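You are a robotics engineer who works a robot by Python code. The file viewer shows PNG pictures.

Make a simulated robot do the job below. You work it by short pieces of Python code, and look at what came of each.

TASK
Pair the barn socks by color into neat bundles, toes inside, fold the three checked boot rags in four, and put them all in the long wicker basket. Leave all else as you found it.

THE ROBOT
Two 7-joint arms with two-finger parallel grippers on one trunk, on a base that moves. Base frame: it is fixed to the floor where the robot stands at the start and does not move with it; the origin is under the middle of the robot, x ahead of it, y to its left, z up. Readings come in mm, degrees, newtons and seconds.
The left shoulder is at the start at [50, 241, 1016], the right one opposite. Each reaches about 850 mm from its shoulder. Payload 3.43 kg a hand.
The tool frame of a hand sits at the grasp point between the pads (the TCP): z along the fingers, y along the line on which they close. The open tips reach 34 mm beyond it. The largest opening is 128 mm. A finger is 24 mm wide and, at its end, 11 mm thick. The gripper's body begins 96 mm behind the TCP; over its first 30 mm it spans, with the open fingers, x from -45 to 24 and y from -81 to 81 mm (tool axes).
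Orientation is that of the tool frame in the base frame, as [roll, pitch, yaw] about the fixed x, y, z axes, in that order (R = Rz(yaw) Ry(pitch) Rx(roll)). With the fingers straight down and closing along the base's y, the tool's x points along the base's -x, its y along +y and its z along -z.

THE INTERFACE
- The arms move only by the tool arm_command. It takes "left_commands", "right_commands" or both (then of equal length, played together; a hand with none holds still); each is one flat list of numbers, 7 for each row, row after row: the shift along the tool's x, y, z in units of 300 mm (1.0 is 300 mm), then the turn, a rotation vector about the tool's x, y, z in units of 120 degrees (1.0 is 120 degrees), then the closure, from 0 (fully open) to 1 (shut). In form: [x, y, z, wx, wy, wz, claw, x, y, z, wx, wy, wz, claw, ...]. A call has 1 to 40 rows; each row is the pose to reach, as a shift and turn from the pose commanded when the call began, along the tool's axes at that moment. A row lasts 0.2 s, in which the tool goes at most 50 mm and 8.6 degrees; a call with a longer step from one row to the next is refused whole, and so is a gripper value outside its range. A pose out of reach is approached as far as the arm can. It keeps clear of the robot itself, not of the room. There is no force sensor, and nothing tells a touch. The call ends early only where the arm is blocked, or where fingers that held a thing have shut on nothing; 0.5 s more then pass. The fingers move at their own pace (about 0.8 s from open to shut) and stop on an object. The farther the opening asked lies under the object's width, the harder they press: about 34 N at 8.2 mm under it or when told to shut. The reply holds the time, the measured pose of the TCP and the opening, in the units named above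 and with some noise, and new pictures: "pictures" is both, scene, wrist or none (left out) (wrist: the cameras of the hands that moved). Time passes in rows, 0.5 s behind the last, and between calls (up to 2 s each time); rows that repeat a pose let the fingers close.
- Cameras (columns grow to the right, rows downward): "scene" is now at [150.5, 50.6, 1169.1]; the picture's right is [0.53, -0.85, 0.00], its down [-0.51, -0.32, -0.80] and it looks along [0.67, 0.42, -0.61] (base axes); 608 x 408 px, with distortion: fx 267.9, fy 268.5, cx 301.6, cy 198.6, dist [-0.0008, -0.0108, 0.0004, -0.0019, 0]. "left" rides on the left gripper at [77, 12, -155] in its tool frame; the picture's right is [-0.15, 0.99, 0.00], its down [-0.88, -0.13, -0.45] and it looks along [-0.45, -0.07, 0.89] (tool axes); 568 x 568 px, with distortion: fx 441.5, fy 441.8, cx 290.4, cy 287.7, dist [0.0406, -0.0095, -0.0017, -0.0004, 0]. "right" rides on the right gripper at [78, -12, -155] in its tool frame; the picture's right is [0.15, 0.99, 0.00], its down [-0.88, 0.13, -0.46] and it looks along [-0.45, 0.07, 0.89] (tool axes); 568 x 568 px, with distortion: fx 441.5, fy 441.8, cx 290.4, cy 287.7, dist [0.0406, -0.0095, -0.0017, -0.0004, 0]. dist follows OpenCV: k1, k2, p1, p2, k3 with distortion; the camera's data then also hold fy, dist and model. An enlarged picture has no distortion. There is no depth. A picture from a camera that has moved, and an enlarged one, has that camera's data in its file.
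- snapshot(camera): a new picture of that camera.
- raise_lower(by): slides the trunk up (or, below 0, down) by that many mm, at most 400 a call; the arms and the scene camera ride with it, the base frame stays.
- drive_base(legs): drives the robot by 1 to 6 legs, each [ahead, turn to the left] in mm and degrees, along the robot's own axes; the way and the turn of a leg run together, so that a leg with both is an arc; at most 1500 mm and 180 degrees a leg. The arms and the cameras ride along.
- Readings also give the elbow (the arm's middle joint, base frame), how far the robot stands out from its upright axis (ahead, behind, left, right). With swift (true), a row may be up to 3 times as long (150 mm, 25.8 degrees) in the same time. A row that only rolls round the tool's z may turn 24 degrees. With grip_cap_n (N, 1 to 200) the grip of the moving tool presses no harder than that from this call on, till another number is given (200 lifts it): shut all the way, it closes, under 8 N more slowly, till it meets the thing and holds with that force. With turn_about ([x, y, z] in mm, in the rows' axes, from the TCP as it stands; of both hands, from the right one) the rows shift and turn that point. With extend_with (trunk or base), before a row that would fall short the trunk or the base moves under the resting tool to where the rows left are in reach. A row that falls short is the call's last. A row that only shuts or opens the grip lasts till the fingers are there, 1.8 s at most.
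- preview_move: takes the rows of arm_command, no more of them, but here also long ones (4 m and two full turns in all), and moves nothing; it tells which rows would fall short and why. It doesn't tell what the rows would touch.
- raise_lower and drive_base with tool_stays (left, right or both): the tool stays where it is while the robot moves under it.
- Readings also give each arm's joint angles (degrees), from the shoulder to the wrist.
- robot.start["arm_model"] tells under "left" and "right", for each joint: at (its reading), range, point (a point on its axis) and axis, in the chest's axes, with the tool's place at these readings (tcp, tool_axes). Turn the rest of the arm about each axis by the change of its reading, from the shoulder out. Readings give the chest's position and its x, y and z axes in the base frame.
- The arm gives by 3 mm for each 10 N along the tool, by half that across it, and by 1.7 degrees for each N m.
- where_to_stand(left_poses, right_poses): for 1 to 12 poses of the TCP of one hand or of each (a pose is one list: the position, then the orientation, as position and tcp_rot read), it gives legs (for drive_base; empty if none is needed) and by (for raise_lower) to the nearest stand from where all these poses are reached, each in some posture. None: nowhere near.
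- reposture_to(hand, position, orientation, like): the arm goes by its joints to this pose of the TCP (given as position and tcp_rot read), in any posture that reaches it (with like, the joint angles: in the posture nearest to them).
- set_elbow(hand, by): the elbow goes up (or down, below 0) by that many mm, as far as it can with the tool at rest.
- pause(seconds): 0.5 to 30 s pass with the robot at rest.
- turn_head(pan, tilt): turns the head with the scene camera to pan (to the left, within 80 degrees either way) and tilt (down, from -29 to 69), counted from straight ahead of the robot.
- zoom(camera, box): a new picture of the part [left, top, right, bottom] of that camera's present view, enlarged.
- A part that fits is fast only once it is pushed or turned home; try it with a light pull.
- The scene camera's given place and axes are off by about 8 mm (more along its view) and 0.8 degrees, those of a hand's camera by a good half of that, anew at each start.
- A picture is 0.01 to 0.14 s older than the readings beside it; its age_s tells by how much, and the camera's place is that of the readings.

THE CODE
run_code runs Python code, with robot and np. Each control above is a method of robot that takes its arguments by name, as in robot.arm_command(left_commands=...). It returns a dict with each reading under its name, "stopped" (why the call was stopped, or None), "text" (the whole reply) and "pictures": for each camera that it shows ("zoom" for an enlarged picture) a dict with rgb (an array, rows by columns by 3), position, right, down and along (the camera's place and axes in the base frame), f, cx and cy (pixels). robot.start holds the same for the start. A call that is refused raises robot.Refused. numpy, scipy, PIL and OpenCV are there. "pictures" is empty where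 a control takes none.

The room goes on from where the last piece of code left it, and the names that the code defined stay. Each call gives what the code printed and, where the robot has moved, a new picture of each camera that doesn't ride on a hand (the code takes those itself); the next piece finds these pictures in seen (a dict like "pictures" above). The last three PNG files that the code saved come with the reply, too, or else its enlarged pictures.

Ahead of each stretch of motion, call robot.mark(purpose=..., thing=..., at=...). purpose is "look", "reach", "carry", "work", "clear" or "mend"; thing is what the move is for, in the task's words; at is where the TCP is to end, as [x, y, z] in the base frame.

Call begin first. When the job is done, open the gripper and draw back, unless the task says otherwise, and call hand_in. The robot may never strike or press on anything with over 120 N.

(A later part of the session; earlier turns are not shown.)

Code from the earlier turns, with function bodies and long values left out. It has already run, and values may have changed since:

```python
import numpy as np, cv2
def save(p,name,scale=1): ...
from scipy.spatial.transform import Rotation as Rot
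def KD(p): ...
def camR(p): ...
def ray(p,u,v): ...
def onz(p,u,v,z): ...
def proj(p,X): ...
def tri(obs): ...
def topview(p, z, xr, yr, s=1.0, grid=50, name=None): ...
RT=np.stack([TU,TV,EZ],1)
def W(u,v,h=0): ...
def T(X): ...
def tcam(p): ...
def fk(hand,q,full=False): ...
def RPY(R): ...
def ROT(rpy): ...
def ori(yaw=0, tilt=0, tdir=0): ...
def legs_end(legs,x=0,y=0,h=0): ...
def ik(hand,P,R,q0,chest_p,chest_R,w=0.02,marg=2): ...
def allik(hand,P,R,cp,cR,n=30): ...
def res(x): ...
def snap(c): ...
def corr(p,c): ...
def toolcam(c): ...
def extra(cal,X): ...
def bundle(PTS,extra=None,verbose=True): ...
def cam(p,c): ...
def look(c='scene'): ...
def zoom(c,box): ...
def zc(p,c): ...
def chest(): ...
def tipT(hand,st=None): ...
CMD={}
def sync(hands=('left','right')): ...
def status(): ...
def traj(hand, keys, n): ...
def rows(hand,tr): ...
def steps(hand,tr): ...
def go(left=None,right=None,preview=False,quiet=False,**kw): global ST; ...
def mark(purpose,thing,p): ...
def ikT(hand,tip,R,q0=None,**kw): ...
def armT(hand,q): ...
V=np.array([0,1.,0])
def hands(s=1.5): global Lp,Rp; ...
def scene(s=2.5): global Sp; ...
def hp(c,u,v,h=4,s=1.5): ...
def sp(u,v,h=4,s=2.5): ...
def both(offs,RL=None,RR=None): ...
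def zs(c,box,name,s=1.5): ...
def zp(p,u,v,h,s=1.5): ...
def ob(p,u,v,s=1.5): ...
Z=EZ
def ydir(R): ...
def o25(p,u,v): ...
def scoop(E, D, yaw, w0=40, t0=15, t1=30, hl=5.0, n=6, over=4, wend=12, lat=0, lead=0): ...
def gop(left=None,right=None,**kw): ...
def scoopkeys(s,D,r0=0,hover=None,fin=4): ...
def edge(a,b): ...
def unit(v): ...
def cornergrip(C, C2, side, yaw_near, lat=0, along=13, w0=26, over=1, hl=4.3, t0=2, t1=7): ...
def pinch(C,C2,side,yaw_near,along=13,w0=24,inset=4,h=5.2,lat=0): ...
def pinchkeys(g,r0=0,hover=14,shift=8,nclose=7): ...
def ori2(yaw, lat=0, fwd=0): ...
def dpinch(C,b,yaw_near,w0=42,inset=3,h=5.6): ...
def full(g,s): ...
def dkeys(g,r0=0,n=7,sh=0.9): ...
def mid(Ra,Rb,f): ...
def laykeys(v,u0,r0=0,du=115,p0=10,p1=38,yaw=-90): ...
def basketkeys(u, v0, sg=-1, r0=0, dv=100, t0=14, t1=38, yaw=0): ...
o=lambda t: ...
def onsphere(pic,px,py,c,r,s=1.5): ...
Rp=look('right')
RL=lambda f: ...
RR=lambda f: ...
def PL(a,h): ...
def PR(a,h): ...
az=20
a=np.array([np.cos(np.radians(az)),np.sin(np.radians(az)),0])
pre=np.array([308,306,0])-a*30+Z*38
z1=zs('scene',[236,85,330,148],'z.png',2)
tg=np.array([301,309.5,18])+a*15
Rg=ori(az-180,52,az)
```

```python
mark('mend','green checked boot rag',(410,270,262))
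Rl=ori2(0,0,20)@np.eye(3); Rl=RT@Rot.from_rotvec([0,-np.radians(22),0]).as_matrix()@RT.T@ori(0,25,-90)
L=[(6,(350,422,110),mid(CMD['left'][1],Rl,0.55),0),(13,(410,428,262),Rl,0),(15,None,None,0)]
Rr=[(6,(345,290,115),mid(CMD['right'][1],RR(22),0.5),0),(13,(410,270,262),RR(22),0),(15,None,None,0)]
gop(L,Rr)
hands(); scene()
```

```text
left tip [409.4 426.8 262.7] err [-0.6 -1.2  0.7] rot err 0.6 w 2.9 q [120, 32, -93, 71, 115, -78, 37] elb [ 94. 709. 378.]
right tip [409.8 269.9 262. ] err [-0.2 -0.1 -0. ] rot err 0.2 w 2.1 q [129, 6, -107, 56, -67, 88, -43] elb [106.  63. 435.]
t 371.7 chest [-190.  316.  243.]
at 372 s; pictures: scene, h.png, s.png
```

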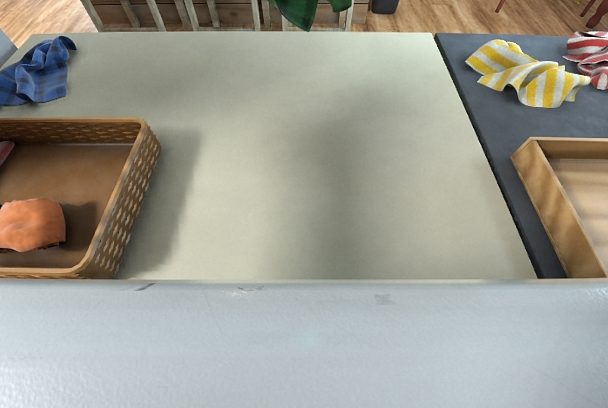

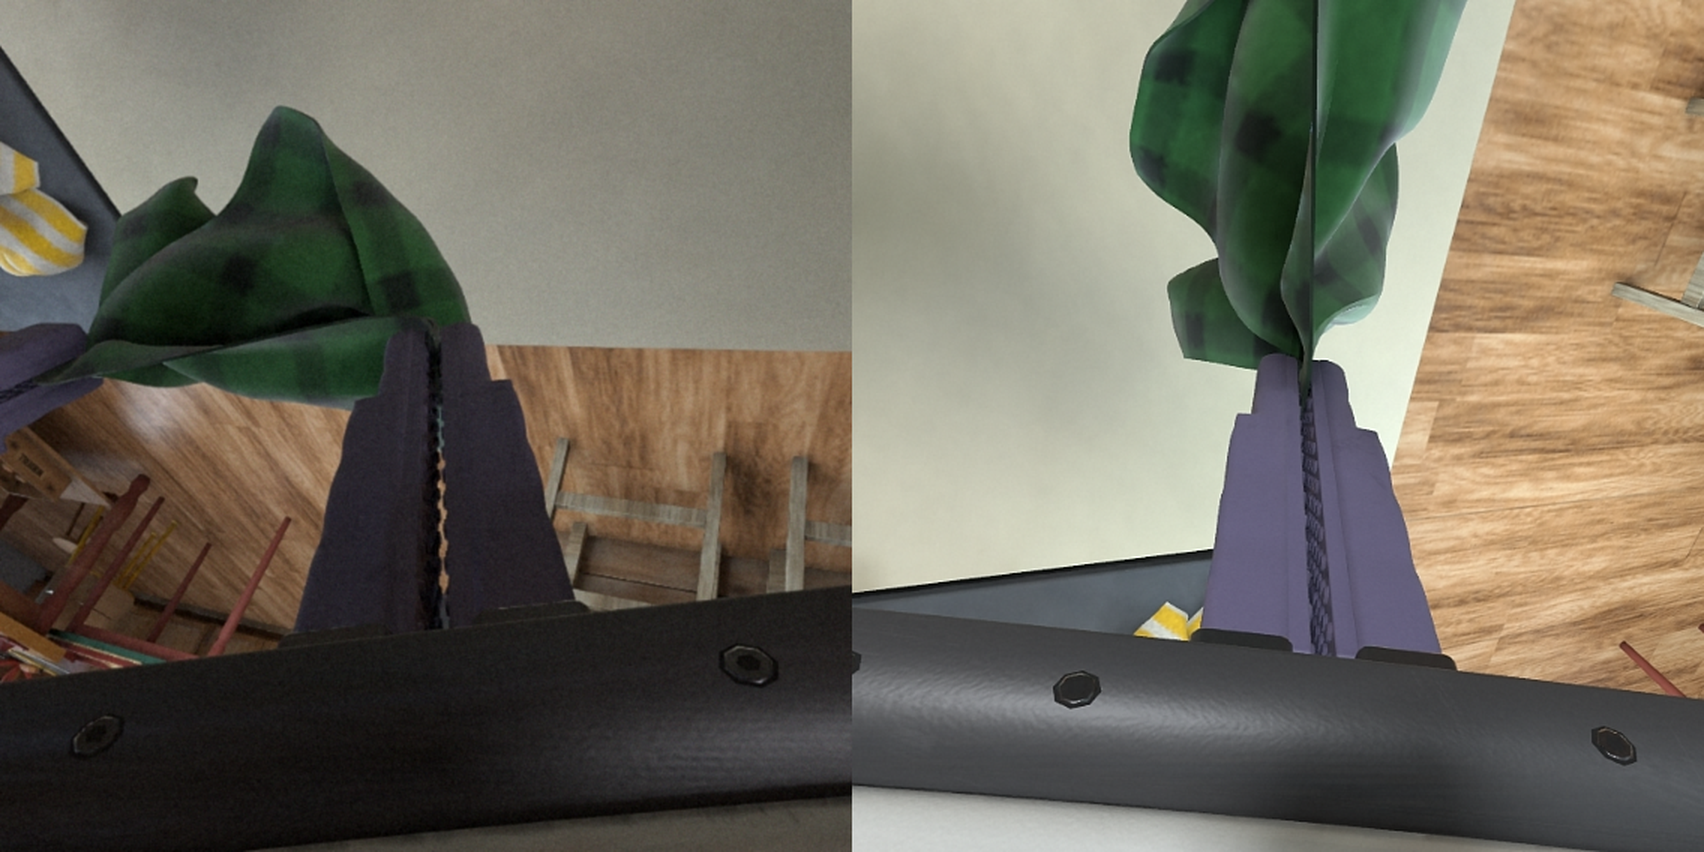

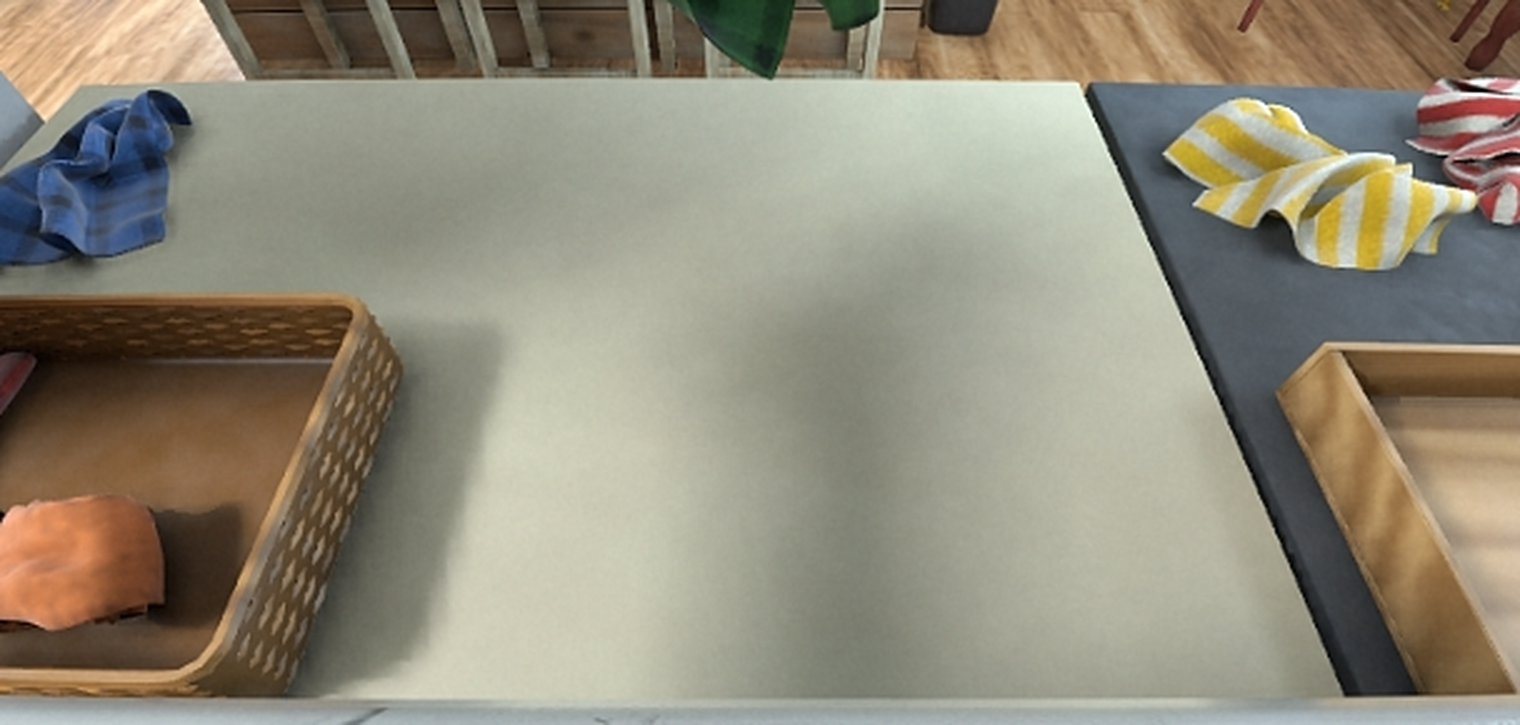

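```python
gop([(7,(250,428,215),Rl,0),(8,None,None,0)],[(7,(250,268,215),RR(20),0),(8,None,None,0)])
hands(); z1=zs('scene',[180,0,400,150],'z.png',2)
```

```text
left tip [249.6 425.9 215.7] err [-0.4 -2.1  0.7] rot err 0.4 w 2.9 q [127, 53, -94, 116, 113, -72, 61] elb [ 19. 794. 363.]
right tip [250.5 267.9 214.6] err [ 0.5 -0.1 -0.4] rot err 0.3 w 2.1 q [140, 21, -106, 101, -63, 82, -15] elb [ 56. -15. 468.]
t 374.2 chest [-190.  316.  243.]
at 375 s; pictures: scene, h.png, z.png
```

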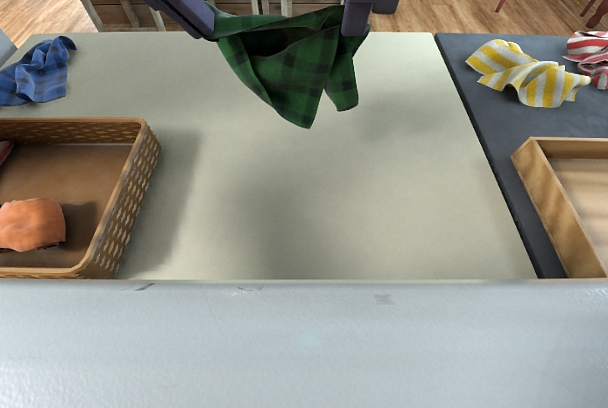

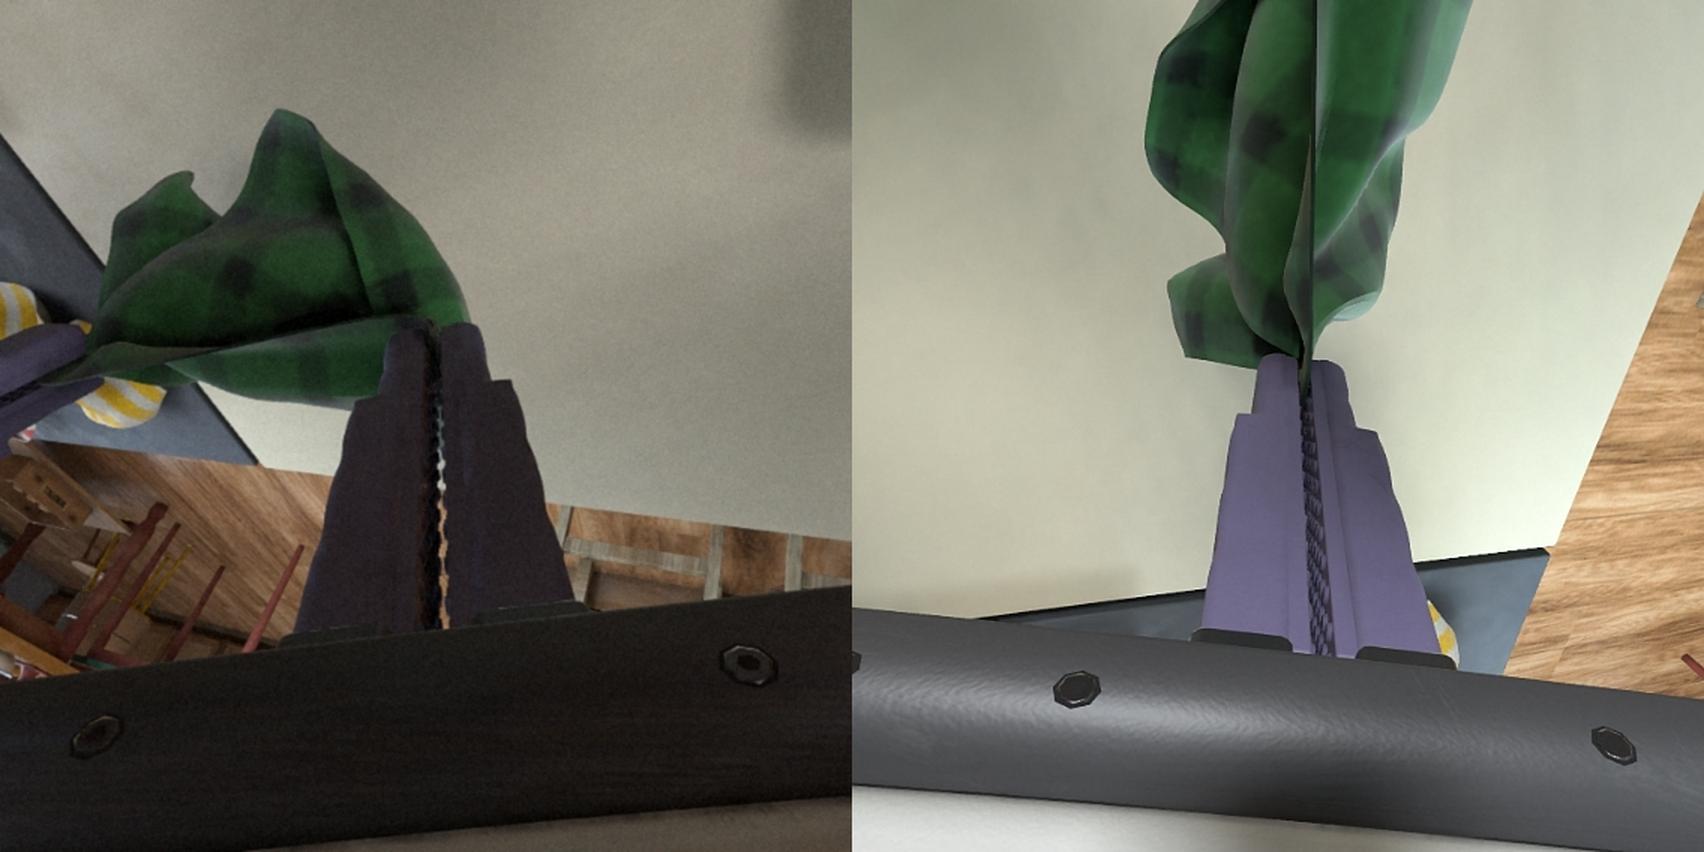

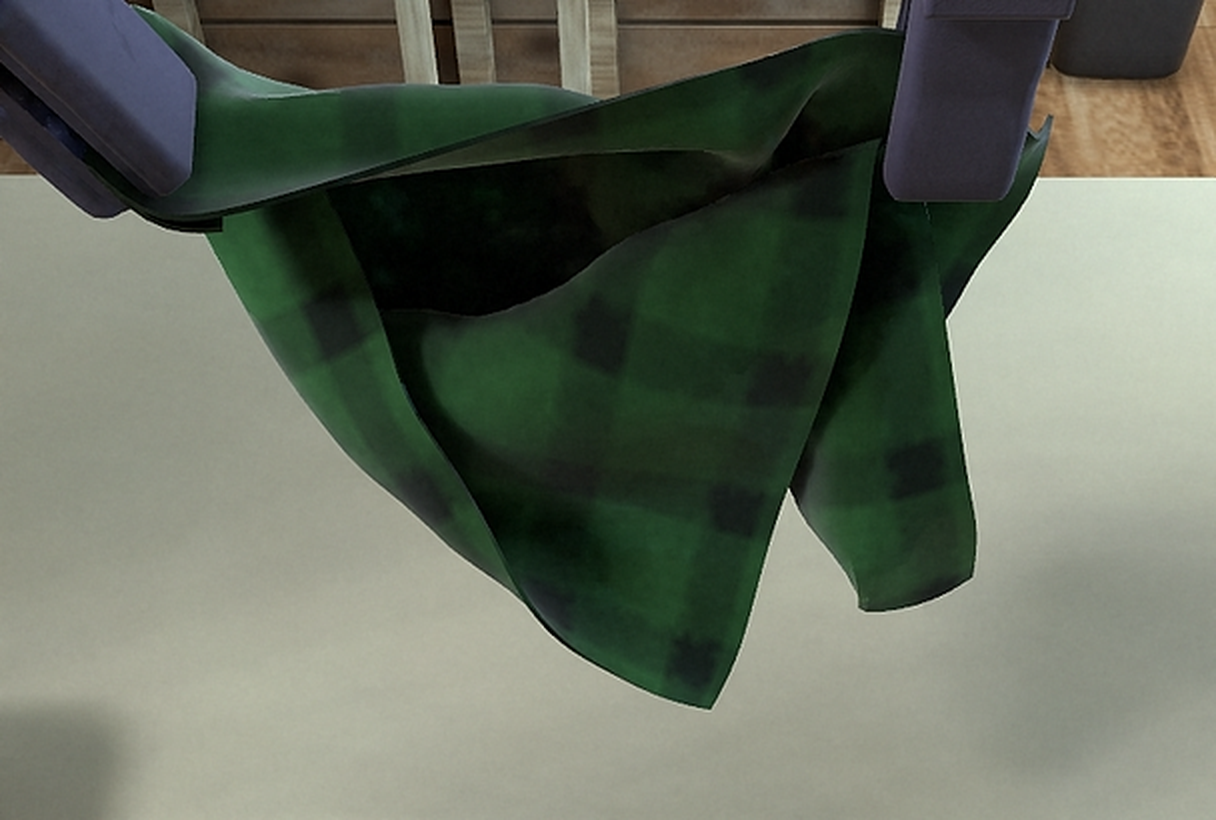

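```python
z2=zs('scene',[315,0,385,55],'z2.png',1.8); z3=zs('left',[0,160,140,300],'z3.png',1.5); z4=zs('right',[230,160,370,300],'z4.png',1.5)
```

```text
at 375 s; pictures: z2.png, z3.png, z4.png
```

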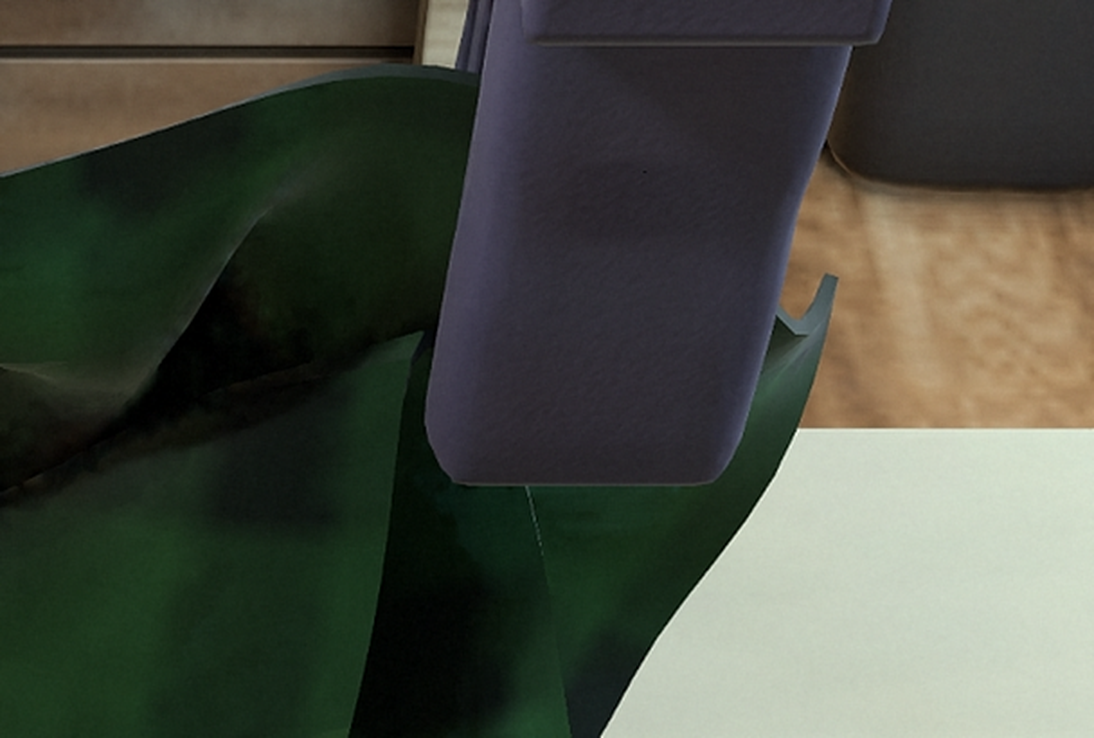

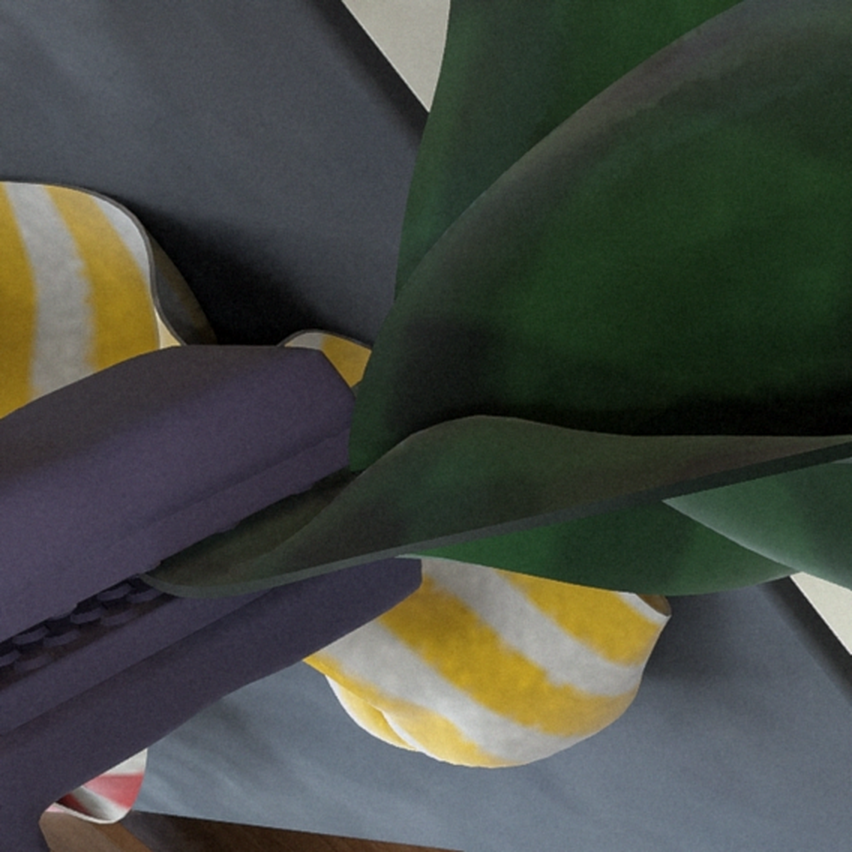

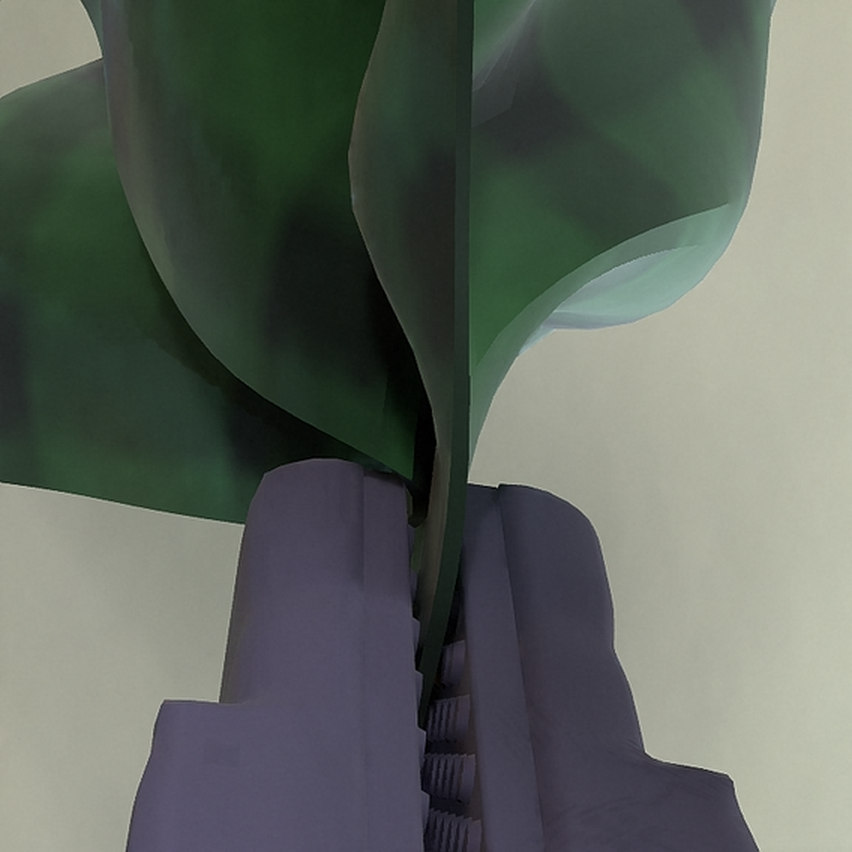

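```python
mark('mend','green checked boot rag',(300,275,24))
f50=ori2(-90,0,52); z50=RT.T@f50[:,2]; print(z50)
L=[(5,(375,428,150),Rl,0),(8,(355,426,85),None,0),(12,(305,424,26),None,0),(20,None,None,0)]
p=np.array([305,274,24.])
Rr=[(5,(375,268,150),RR(30),0),(8,(355,270,85),RR(40),0),(12,p,f50,0),(13,None,None,0),(15,p+Z*2,None,15)]
gop(L[:3]+[(15,None,None,0)],Rr)
hands()
```

```text
[ 0.79 -0.   -0.62]
left tip [304.9 423.1  26.3] err [-0.1 -0.9  0.3] rot err 0.4 w 2.9 q [106, 52, -107, 117, 89, -50, 61] elb [ 58. 791. 294.]
right tip [304.6 274.   25.7] err [-0.4 -0.  -0.3] rot err 0.2 w 15.1 q [123, 6, -128, 127, -131, 73, 45] elb [128.  61. 402.]
t 379.0 chest [-190.  316.  242.]
at 379 s; pictures: scene, h.png
```

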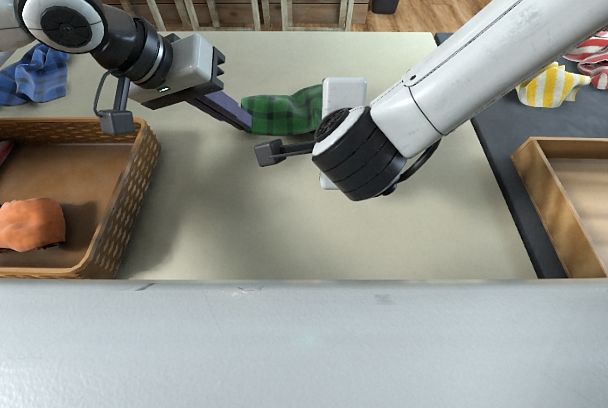

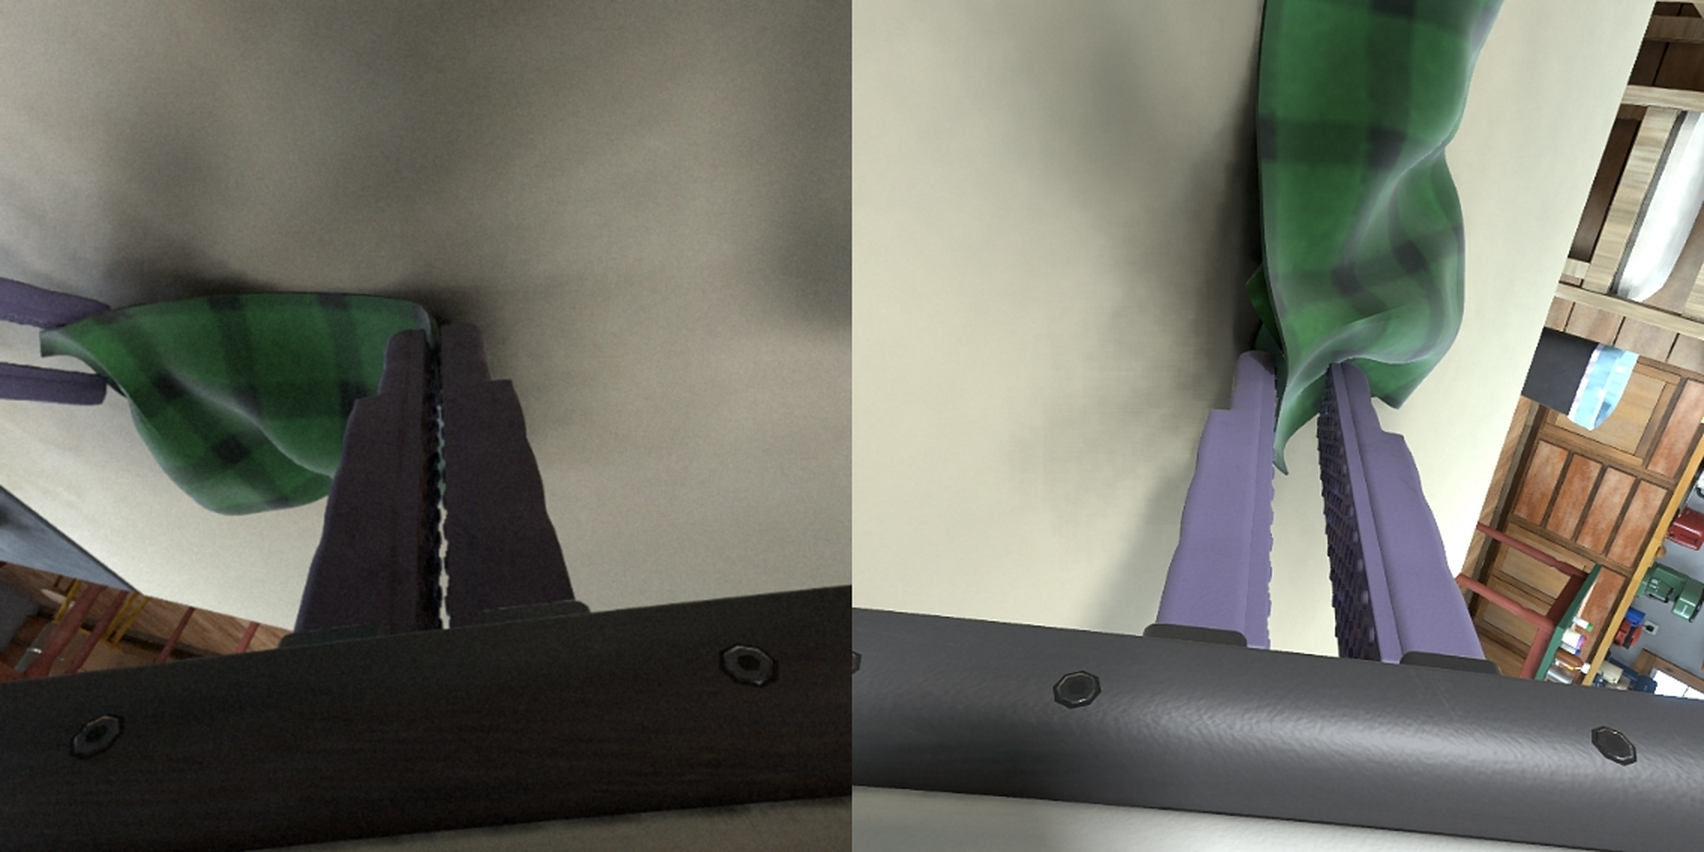

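```python
q=p+Z*2-z50*7-V*8
gop(None,[(2,q,None,15),(4,None,None,0),(5,None,None,0)])
mark('mend','green checked boot rag',(330,262,262))
gop([(5,(315,426,130),Rl,0),(10,(330,430,262),Rl,0),(12,None,None,0)],[(5,(312,264,130),RR(35),0),(10,(330,262,262),RR(22),0),(12,None,None,0)])
hands(); scene()
```

```text
left tip [304.9 423.1  26.3] err [-0.1 -0.9  0.3] rot err 0.4 w 2.9 q [106, 52, -107, 117, 89, -50, 61] elb [ 58. 791. 294.]
right tip [299.5 266.3  30.2] err [ 0.   0.3 -0.1] rot err 0.2 w 2.0 q [124, 7, -128, 129, -131, 73, 45] elb [125.  54. 406.]
t 380.7 chest [-190.  316.  242.]
left tip [329.  428.2 262.6] err [-1.  -1.8  0.6] rot err 0.3 w 2.9 q [125, 43, -92, 92, 116, -77, 48] elb [ 57. 755. 379.]
right tip [329.9 262.1 261.9] err [-0.1  0.1 -0.1] rot err 0.2 w 2.0 q [138, 16, -106, 81, -65, 86, -30] elb [ 72.  10. 462.]
t 383.4 chest [-190.  316.  243.]
at 385 s; pictures: scene, h.png, s.png
```

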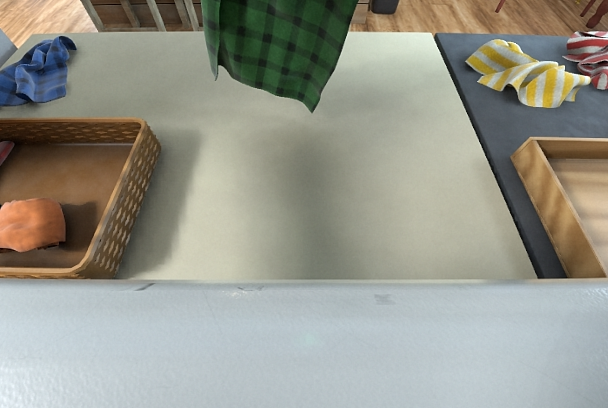

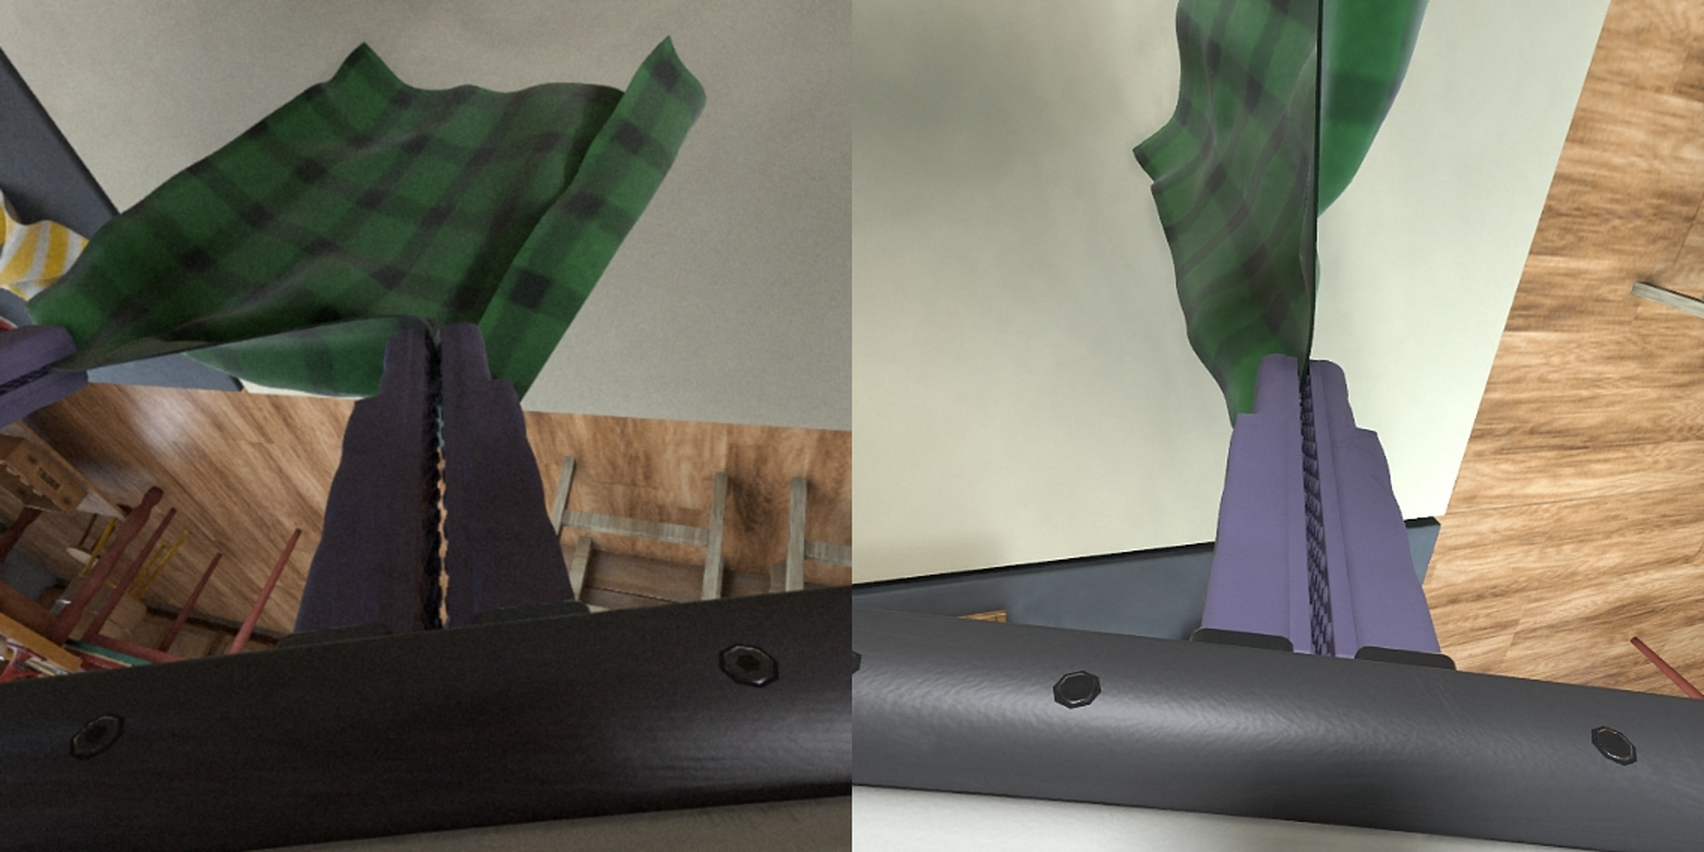

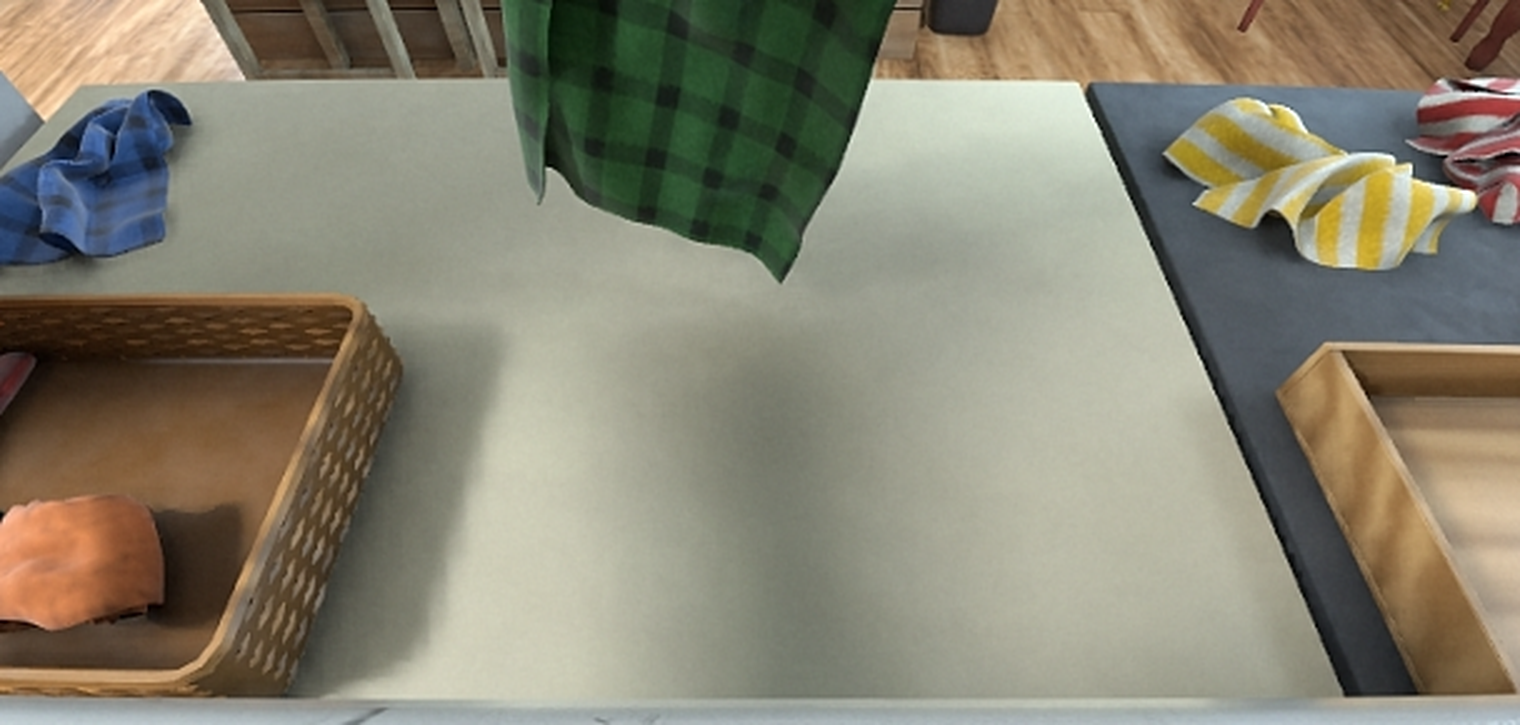

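```python
mark('mend','green checked boot rag',(215,238,30))
L=[(5,(425,495,248),None,0),(6,None,None,0),(9,(412,482,195),None,0),(12,(355,450,132),None,0),(15,(292,418,70),None,0),(18,(232,406,30),ori2(0,0,0)@np.eye(3) if False else RT@Rot.from_rotvec([0,-np.radians(12),0]).as_matrix()@RT.T@ori(0,22,-90),0)]
Rr=[(5,(425,327,266),RR(24),0),(6,None,None,0),(9,(408,314,212),None,0),(12,(345,282,142),None,0),(15,(277,250,74),RR(28),0),(18,(215,238,30),RR(30),0)]
gop(L,Rr)
hands(); z1=zs('scene',[195,50,385,190],'z.png',2)
```

```text
left tip [232.2 404.6  30. ] err [ 0.2 -1.4  0. ] rot err 0.5 w 2.9 q [110, 49, -106, 123, 96, -58, 71] elb [ 64. 780. 312.]
right tip [214.9 237.9  30.5] err [-0.1 -0.1  0.5] rot err 0.2 w 2.0 q [134, 18, -124, 135, -101, 60, 26] elb [ 85.  -4. 444.]
t 388.8 chest [-190.  317.  243.]
at 389 s; pictures: scene, h.png, z.png
```

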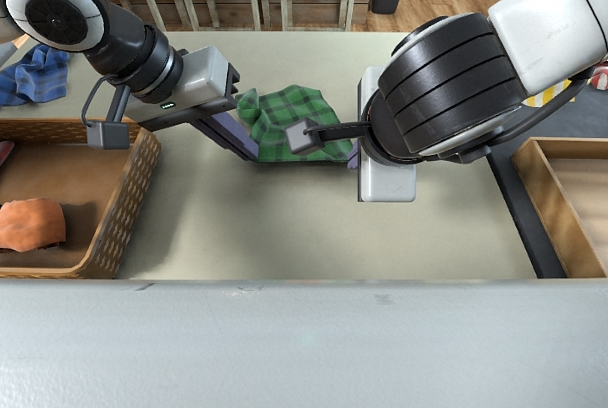

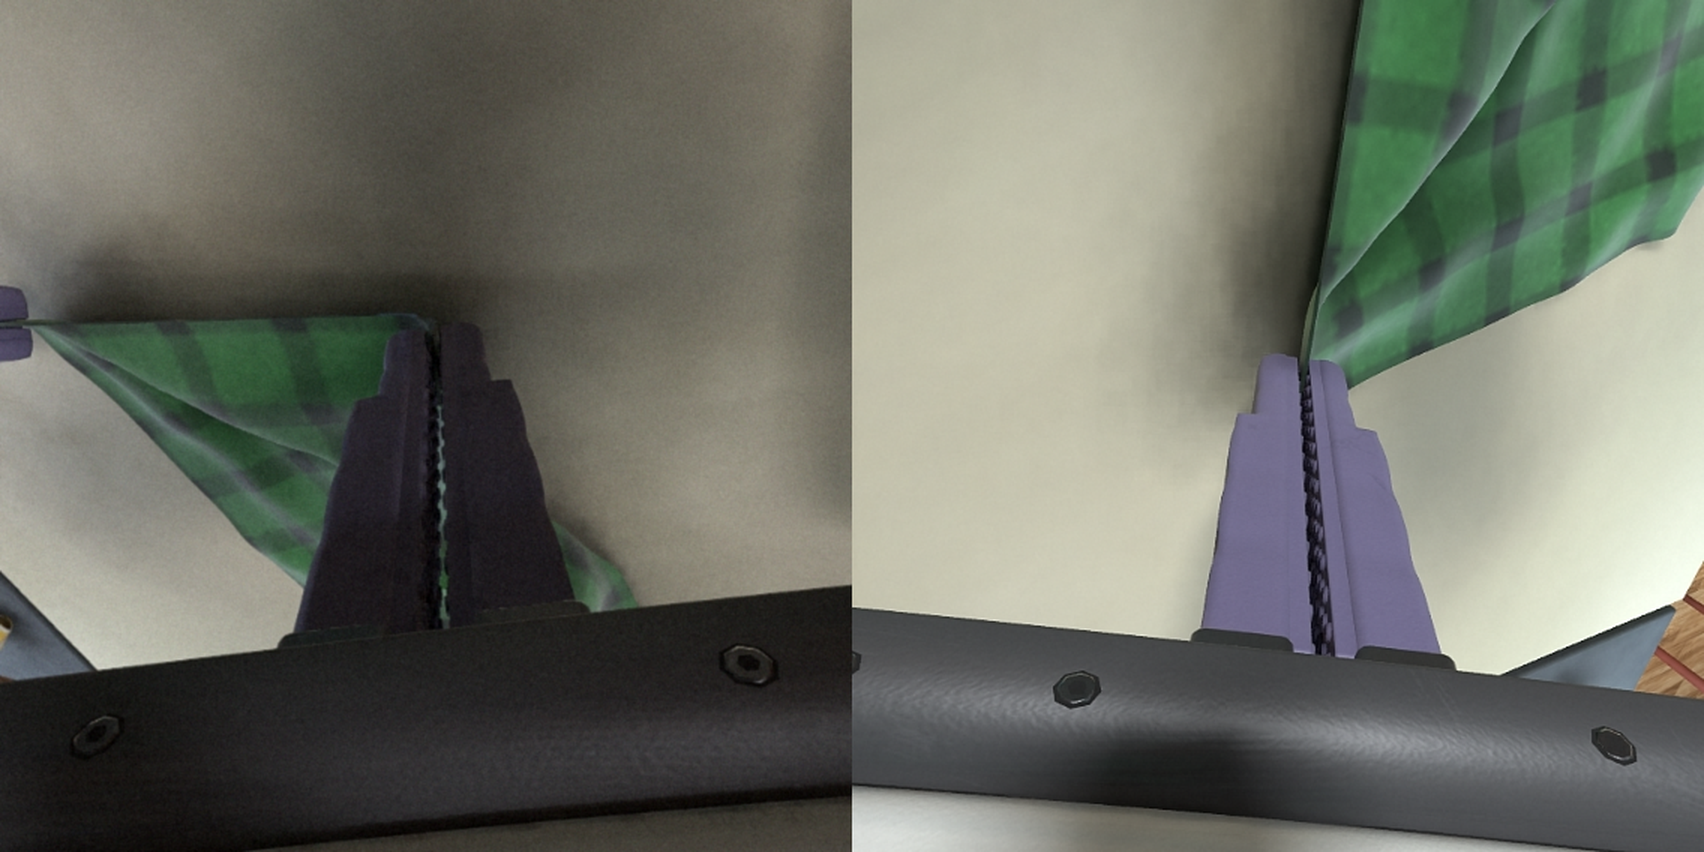

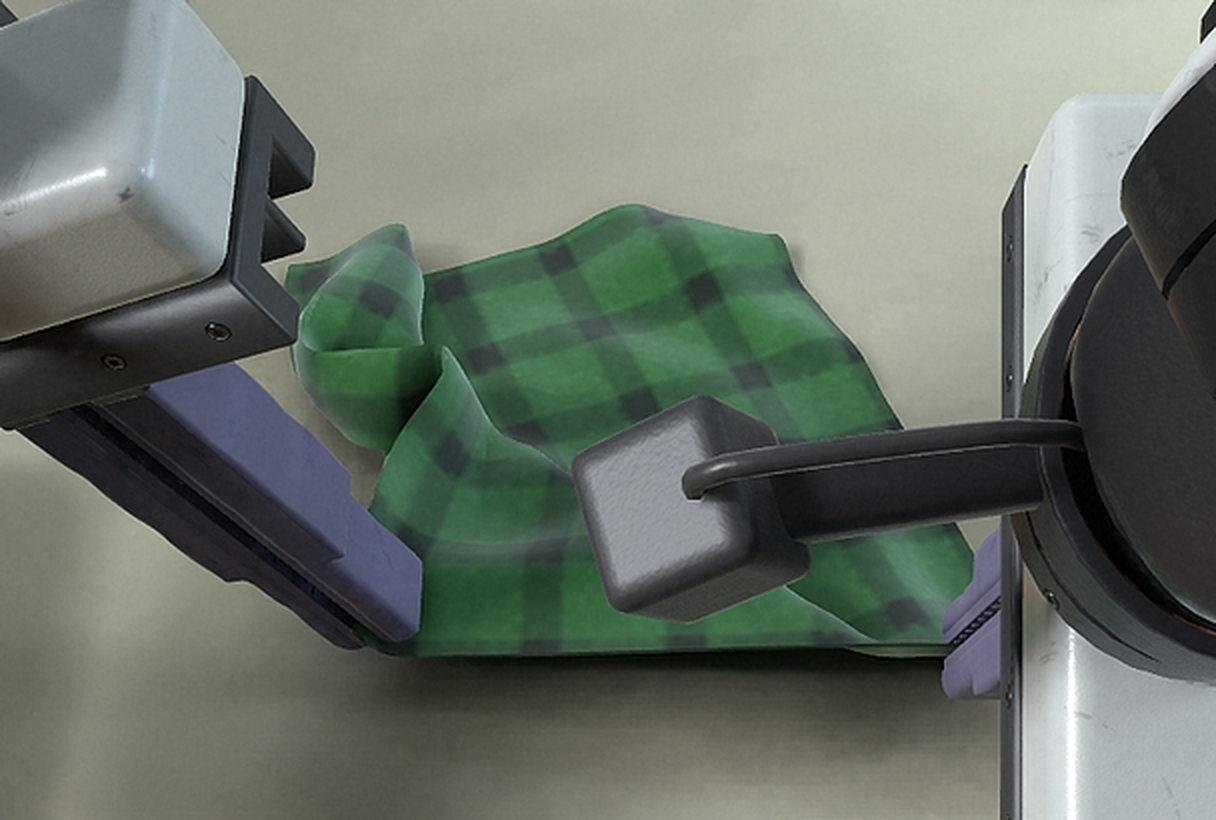

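```python
print('D',zp(z1,780,237,8,2),'bump',zp(z1,637,205,20,2),'far',zp(z1,540,243,9,2),zp(z1,425,272,7,2),'C',zp(z1,290,265,7,2))
for px in [(557,262),(452,288),(705,290),(597,327),(640,402),(752,378),(485,358)]: print(px,zp(z1,*px,8,2))
for hand,tip,yaw in [('left',(420,400,8),-165),('left',(420,400,8),15),('right',(235,345,8),-175),('right',(235,345,8),5)]:
    print(hand,yaw,ikT(hand,np.array(tip,float),ori(yaw)))
```

```text
D [415.  286.6   8. ] bump [415.9 336.2  20. ] far [410.2 370.    9. ] [397.5 409.1   7. ] C [401.  456.1   7. ]
(557, 262) [401.6 363.8   8. ]
(452, 288) [388.1 399.    8. ]
(705, 290) [387.4 312.8   8. ]
(597, 327) [368.9 348.9   8. ]
(640, 402) [333.6 333.9   8. ]
(752, 378) [344.7 297.6   8. ]
(485, 358) [353.8 385.4   8. ]
left -165 (array([  97.04,    4.14,  -99.53,   41.73,  101.39,  -89.3 , -128.45]), np.float64(0.07059063203897162))
left 15 (array([  98.82,    3.79, -104.48,   41.76,  106.21,  -87.48,   51.1 ]), np.float64(0.03984193145522426))
right -175 (array([ 117.23,    3.45, -116.03,   89.46,  -60.43,   68.82,   69.37]), np.float64(0.008917504838196966))
right 5 (array([ 106.34,    7.31, -102.97,   89.49,  -73.43,   79.74, -105.79]), np.float64(0.024576547308592267))
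at 389 s; pictures: none, as the robot has not moved
```

```python
mark('mend','green checked boot rag',(395,400,75))
RLf=ori(-160); RRn=ori(-160,8,20)
R0=CMD['left'][1]
L=[(3,(232,410,34),None,30),(6,(245,425,85),mid(R0,ori(-80),0.2),36),(14,(320,450,100),ori(-80),40),(24,(395,405,80),RLf,46)]
Rr=[(3,(210,238,32),None,24),(5,(185,236,42),None,30),(8,(190,236,80),RR(20),36),(14,(205,260,90),ori(-120,12,10),40),(24,(225,335,70),RRn,46)]
gop(L,Rr)
hands(); z1=zs('scene',[195,50,385,190],'z.png',2)
```

```text
left tip [395.1 404.4  80.3] err [ 0.1 -0.6  0.3] rot err 0.2 w 45.8 q [104, 9, -95, 51, 102, -96, -118] elb [159. 588. 314.]
right tip [225.3 335.6  69.6] err [ 0.3  0.6 -0.4] rot err 0.2 w 43.9 q [133, 7, -119, 100, -55, 62, 57] elb [ 95.  59. 446.]
t 394.1 chest [-190.  317.  242.]
at 394 s; pictures: scene, h.png, z.png
```

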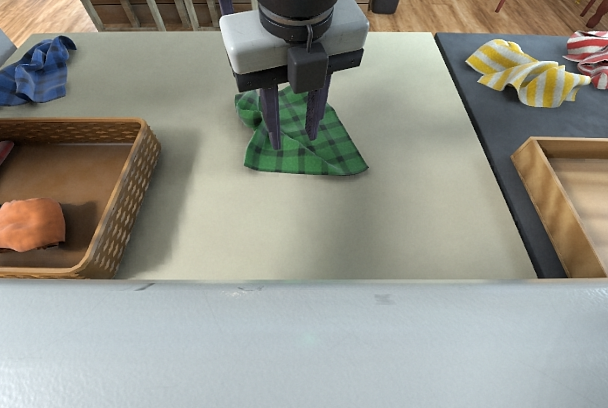

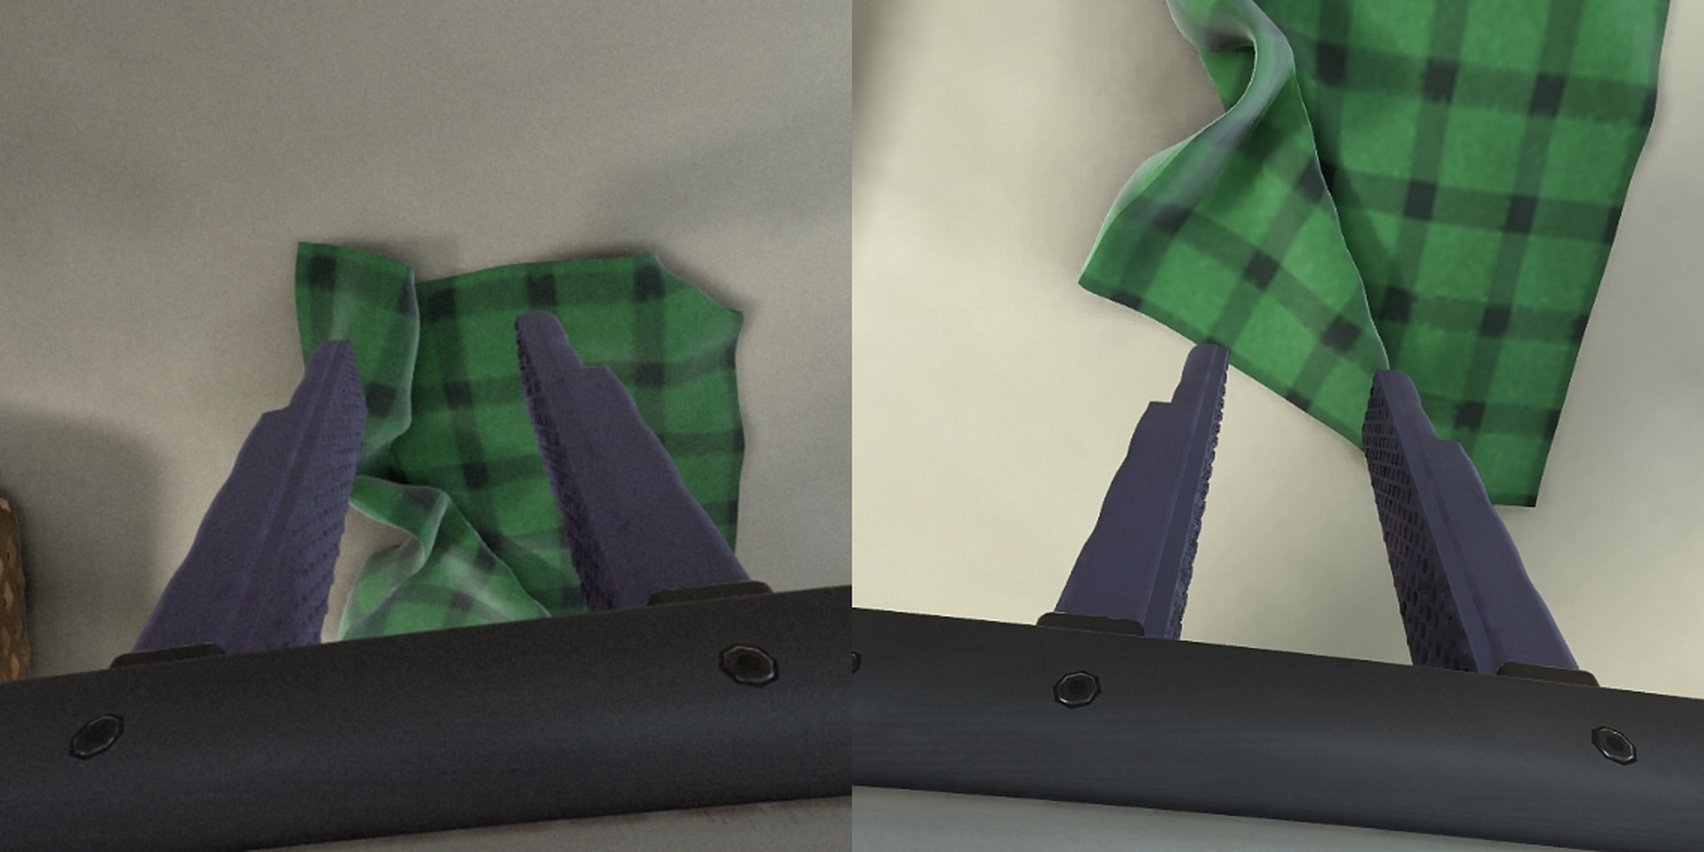

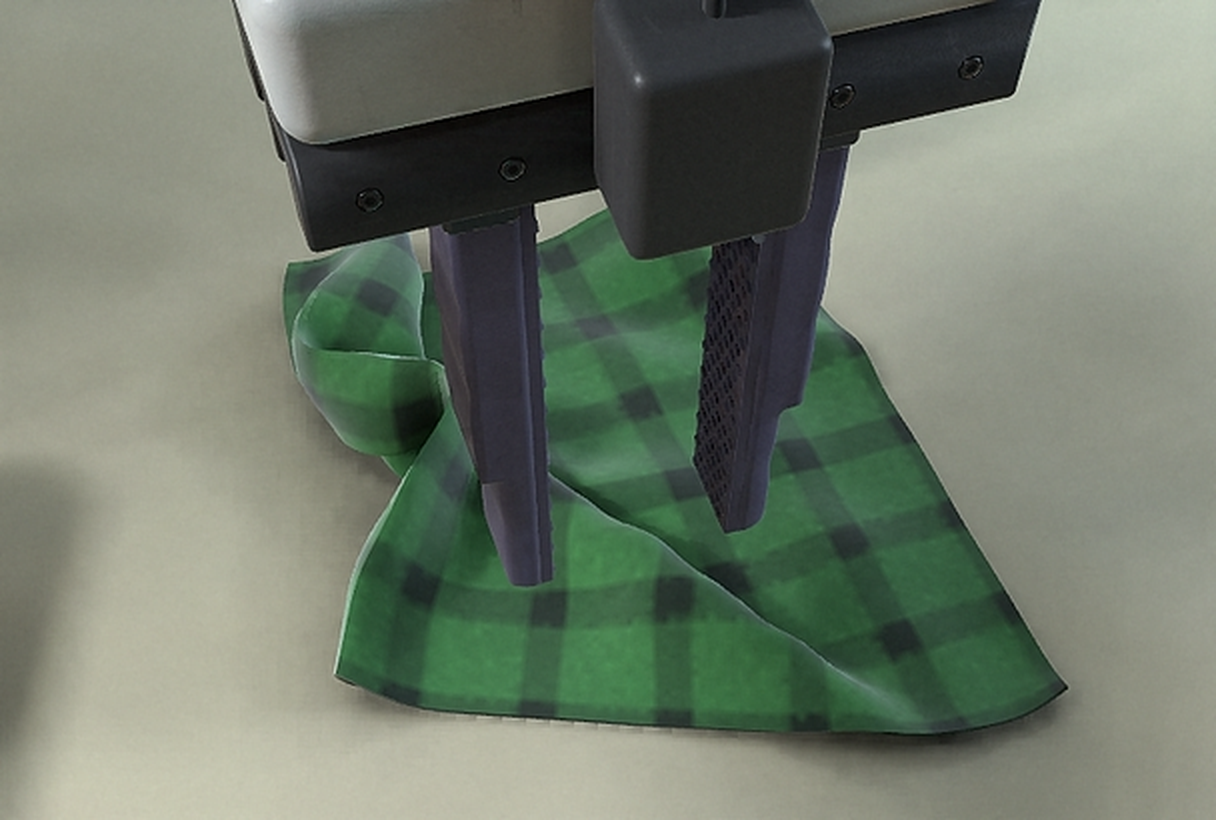

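```python
c3=zp(z1,675,722,8,2); c4=zp(z1,540,715,8,2); c2=zp(z1,805,729,8,2); print(c2,c3,c4, hp('right',1345,333,9),hp('right',1260,270,8))
Cc=hp('left',299,241,7); print(Cc,hp('left',440,303,7),hp('left',540,290,7),hp('left',320,300,8),hp('left',355,280,12))
e=unit(c4-c2); e[2]=0; n=np.array([e[1],-e[0],0]); pn=c3+e*6+n*14; pn[2]=5.6; yn=np.degrees(np.arctan2(n[1],n[0])); print(pn,yn)
```

```text
[204.  285.4   8. ] [206.2 321.8   8. ] [208.5 359.9   8. ] [240.9 321.1   9. ] [246.4 361.3   8. ]
[405.6 459.1   7. ] [393.7 403.3   7. ] [406.5 366.7   7. ] [385.5 448.7   8. ] [397.  436.5  12. ]
[220.54 326.94   5.6 ] -3.4566191720419948
at 394 s; pictures: none, as the robot has not moved
```

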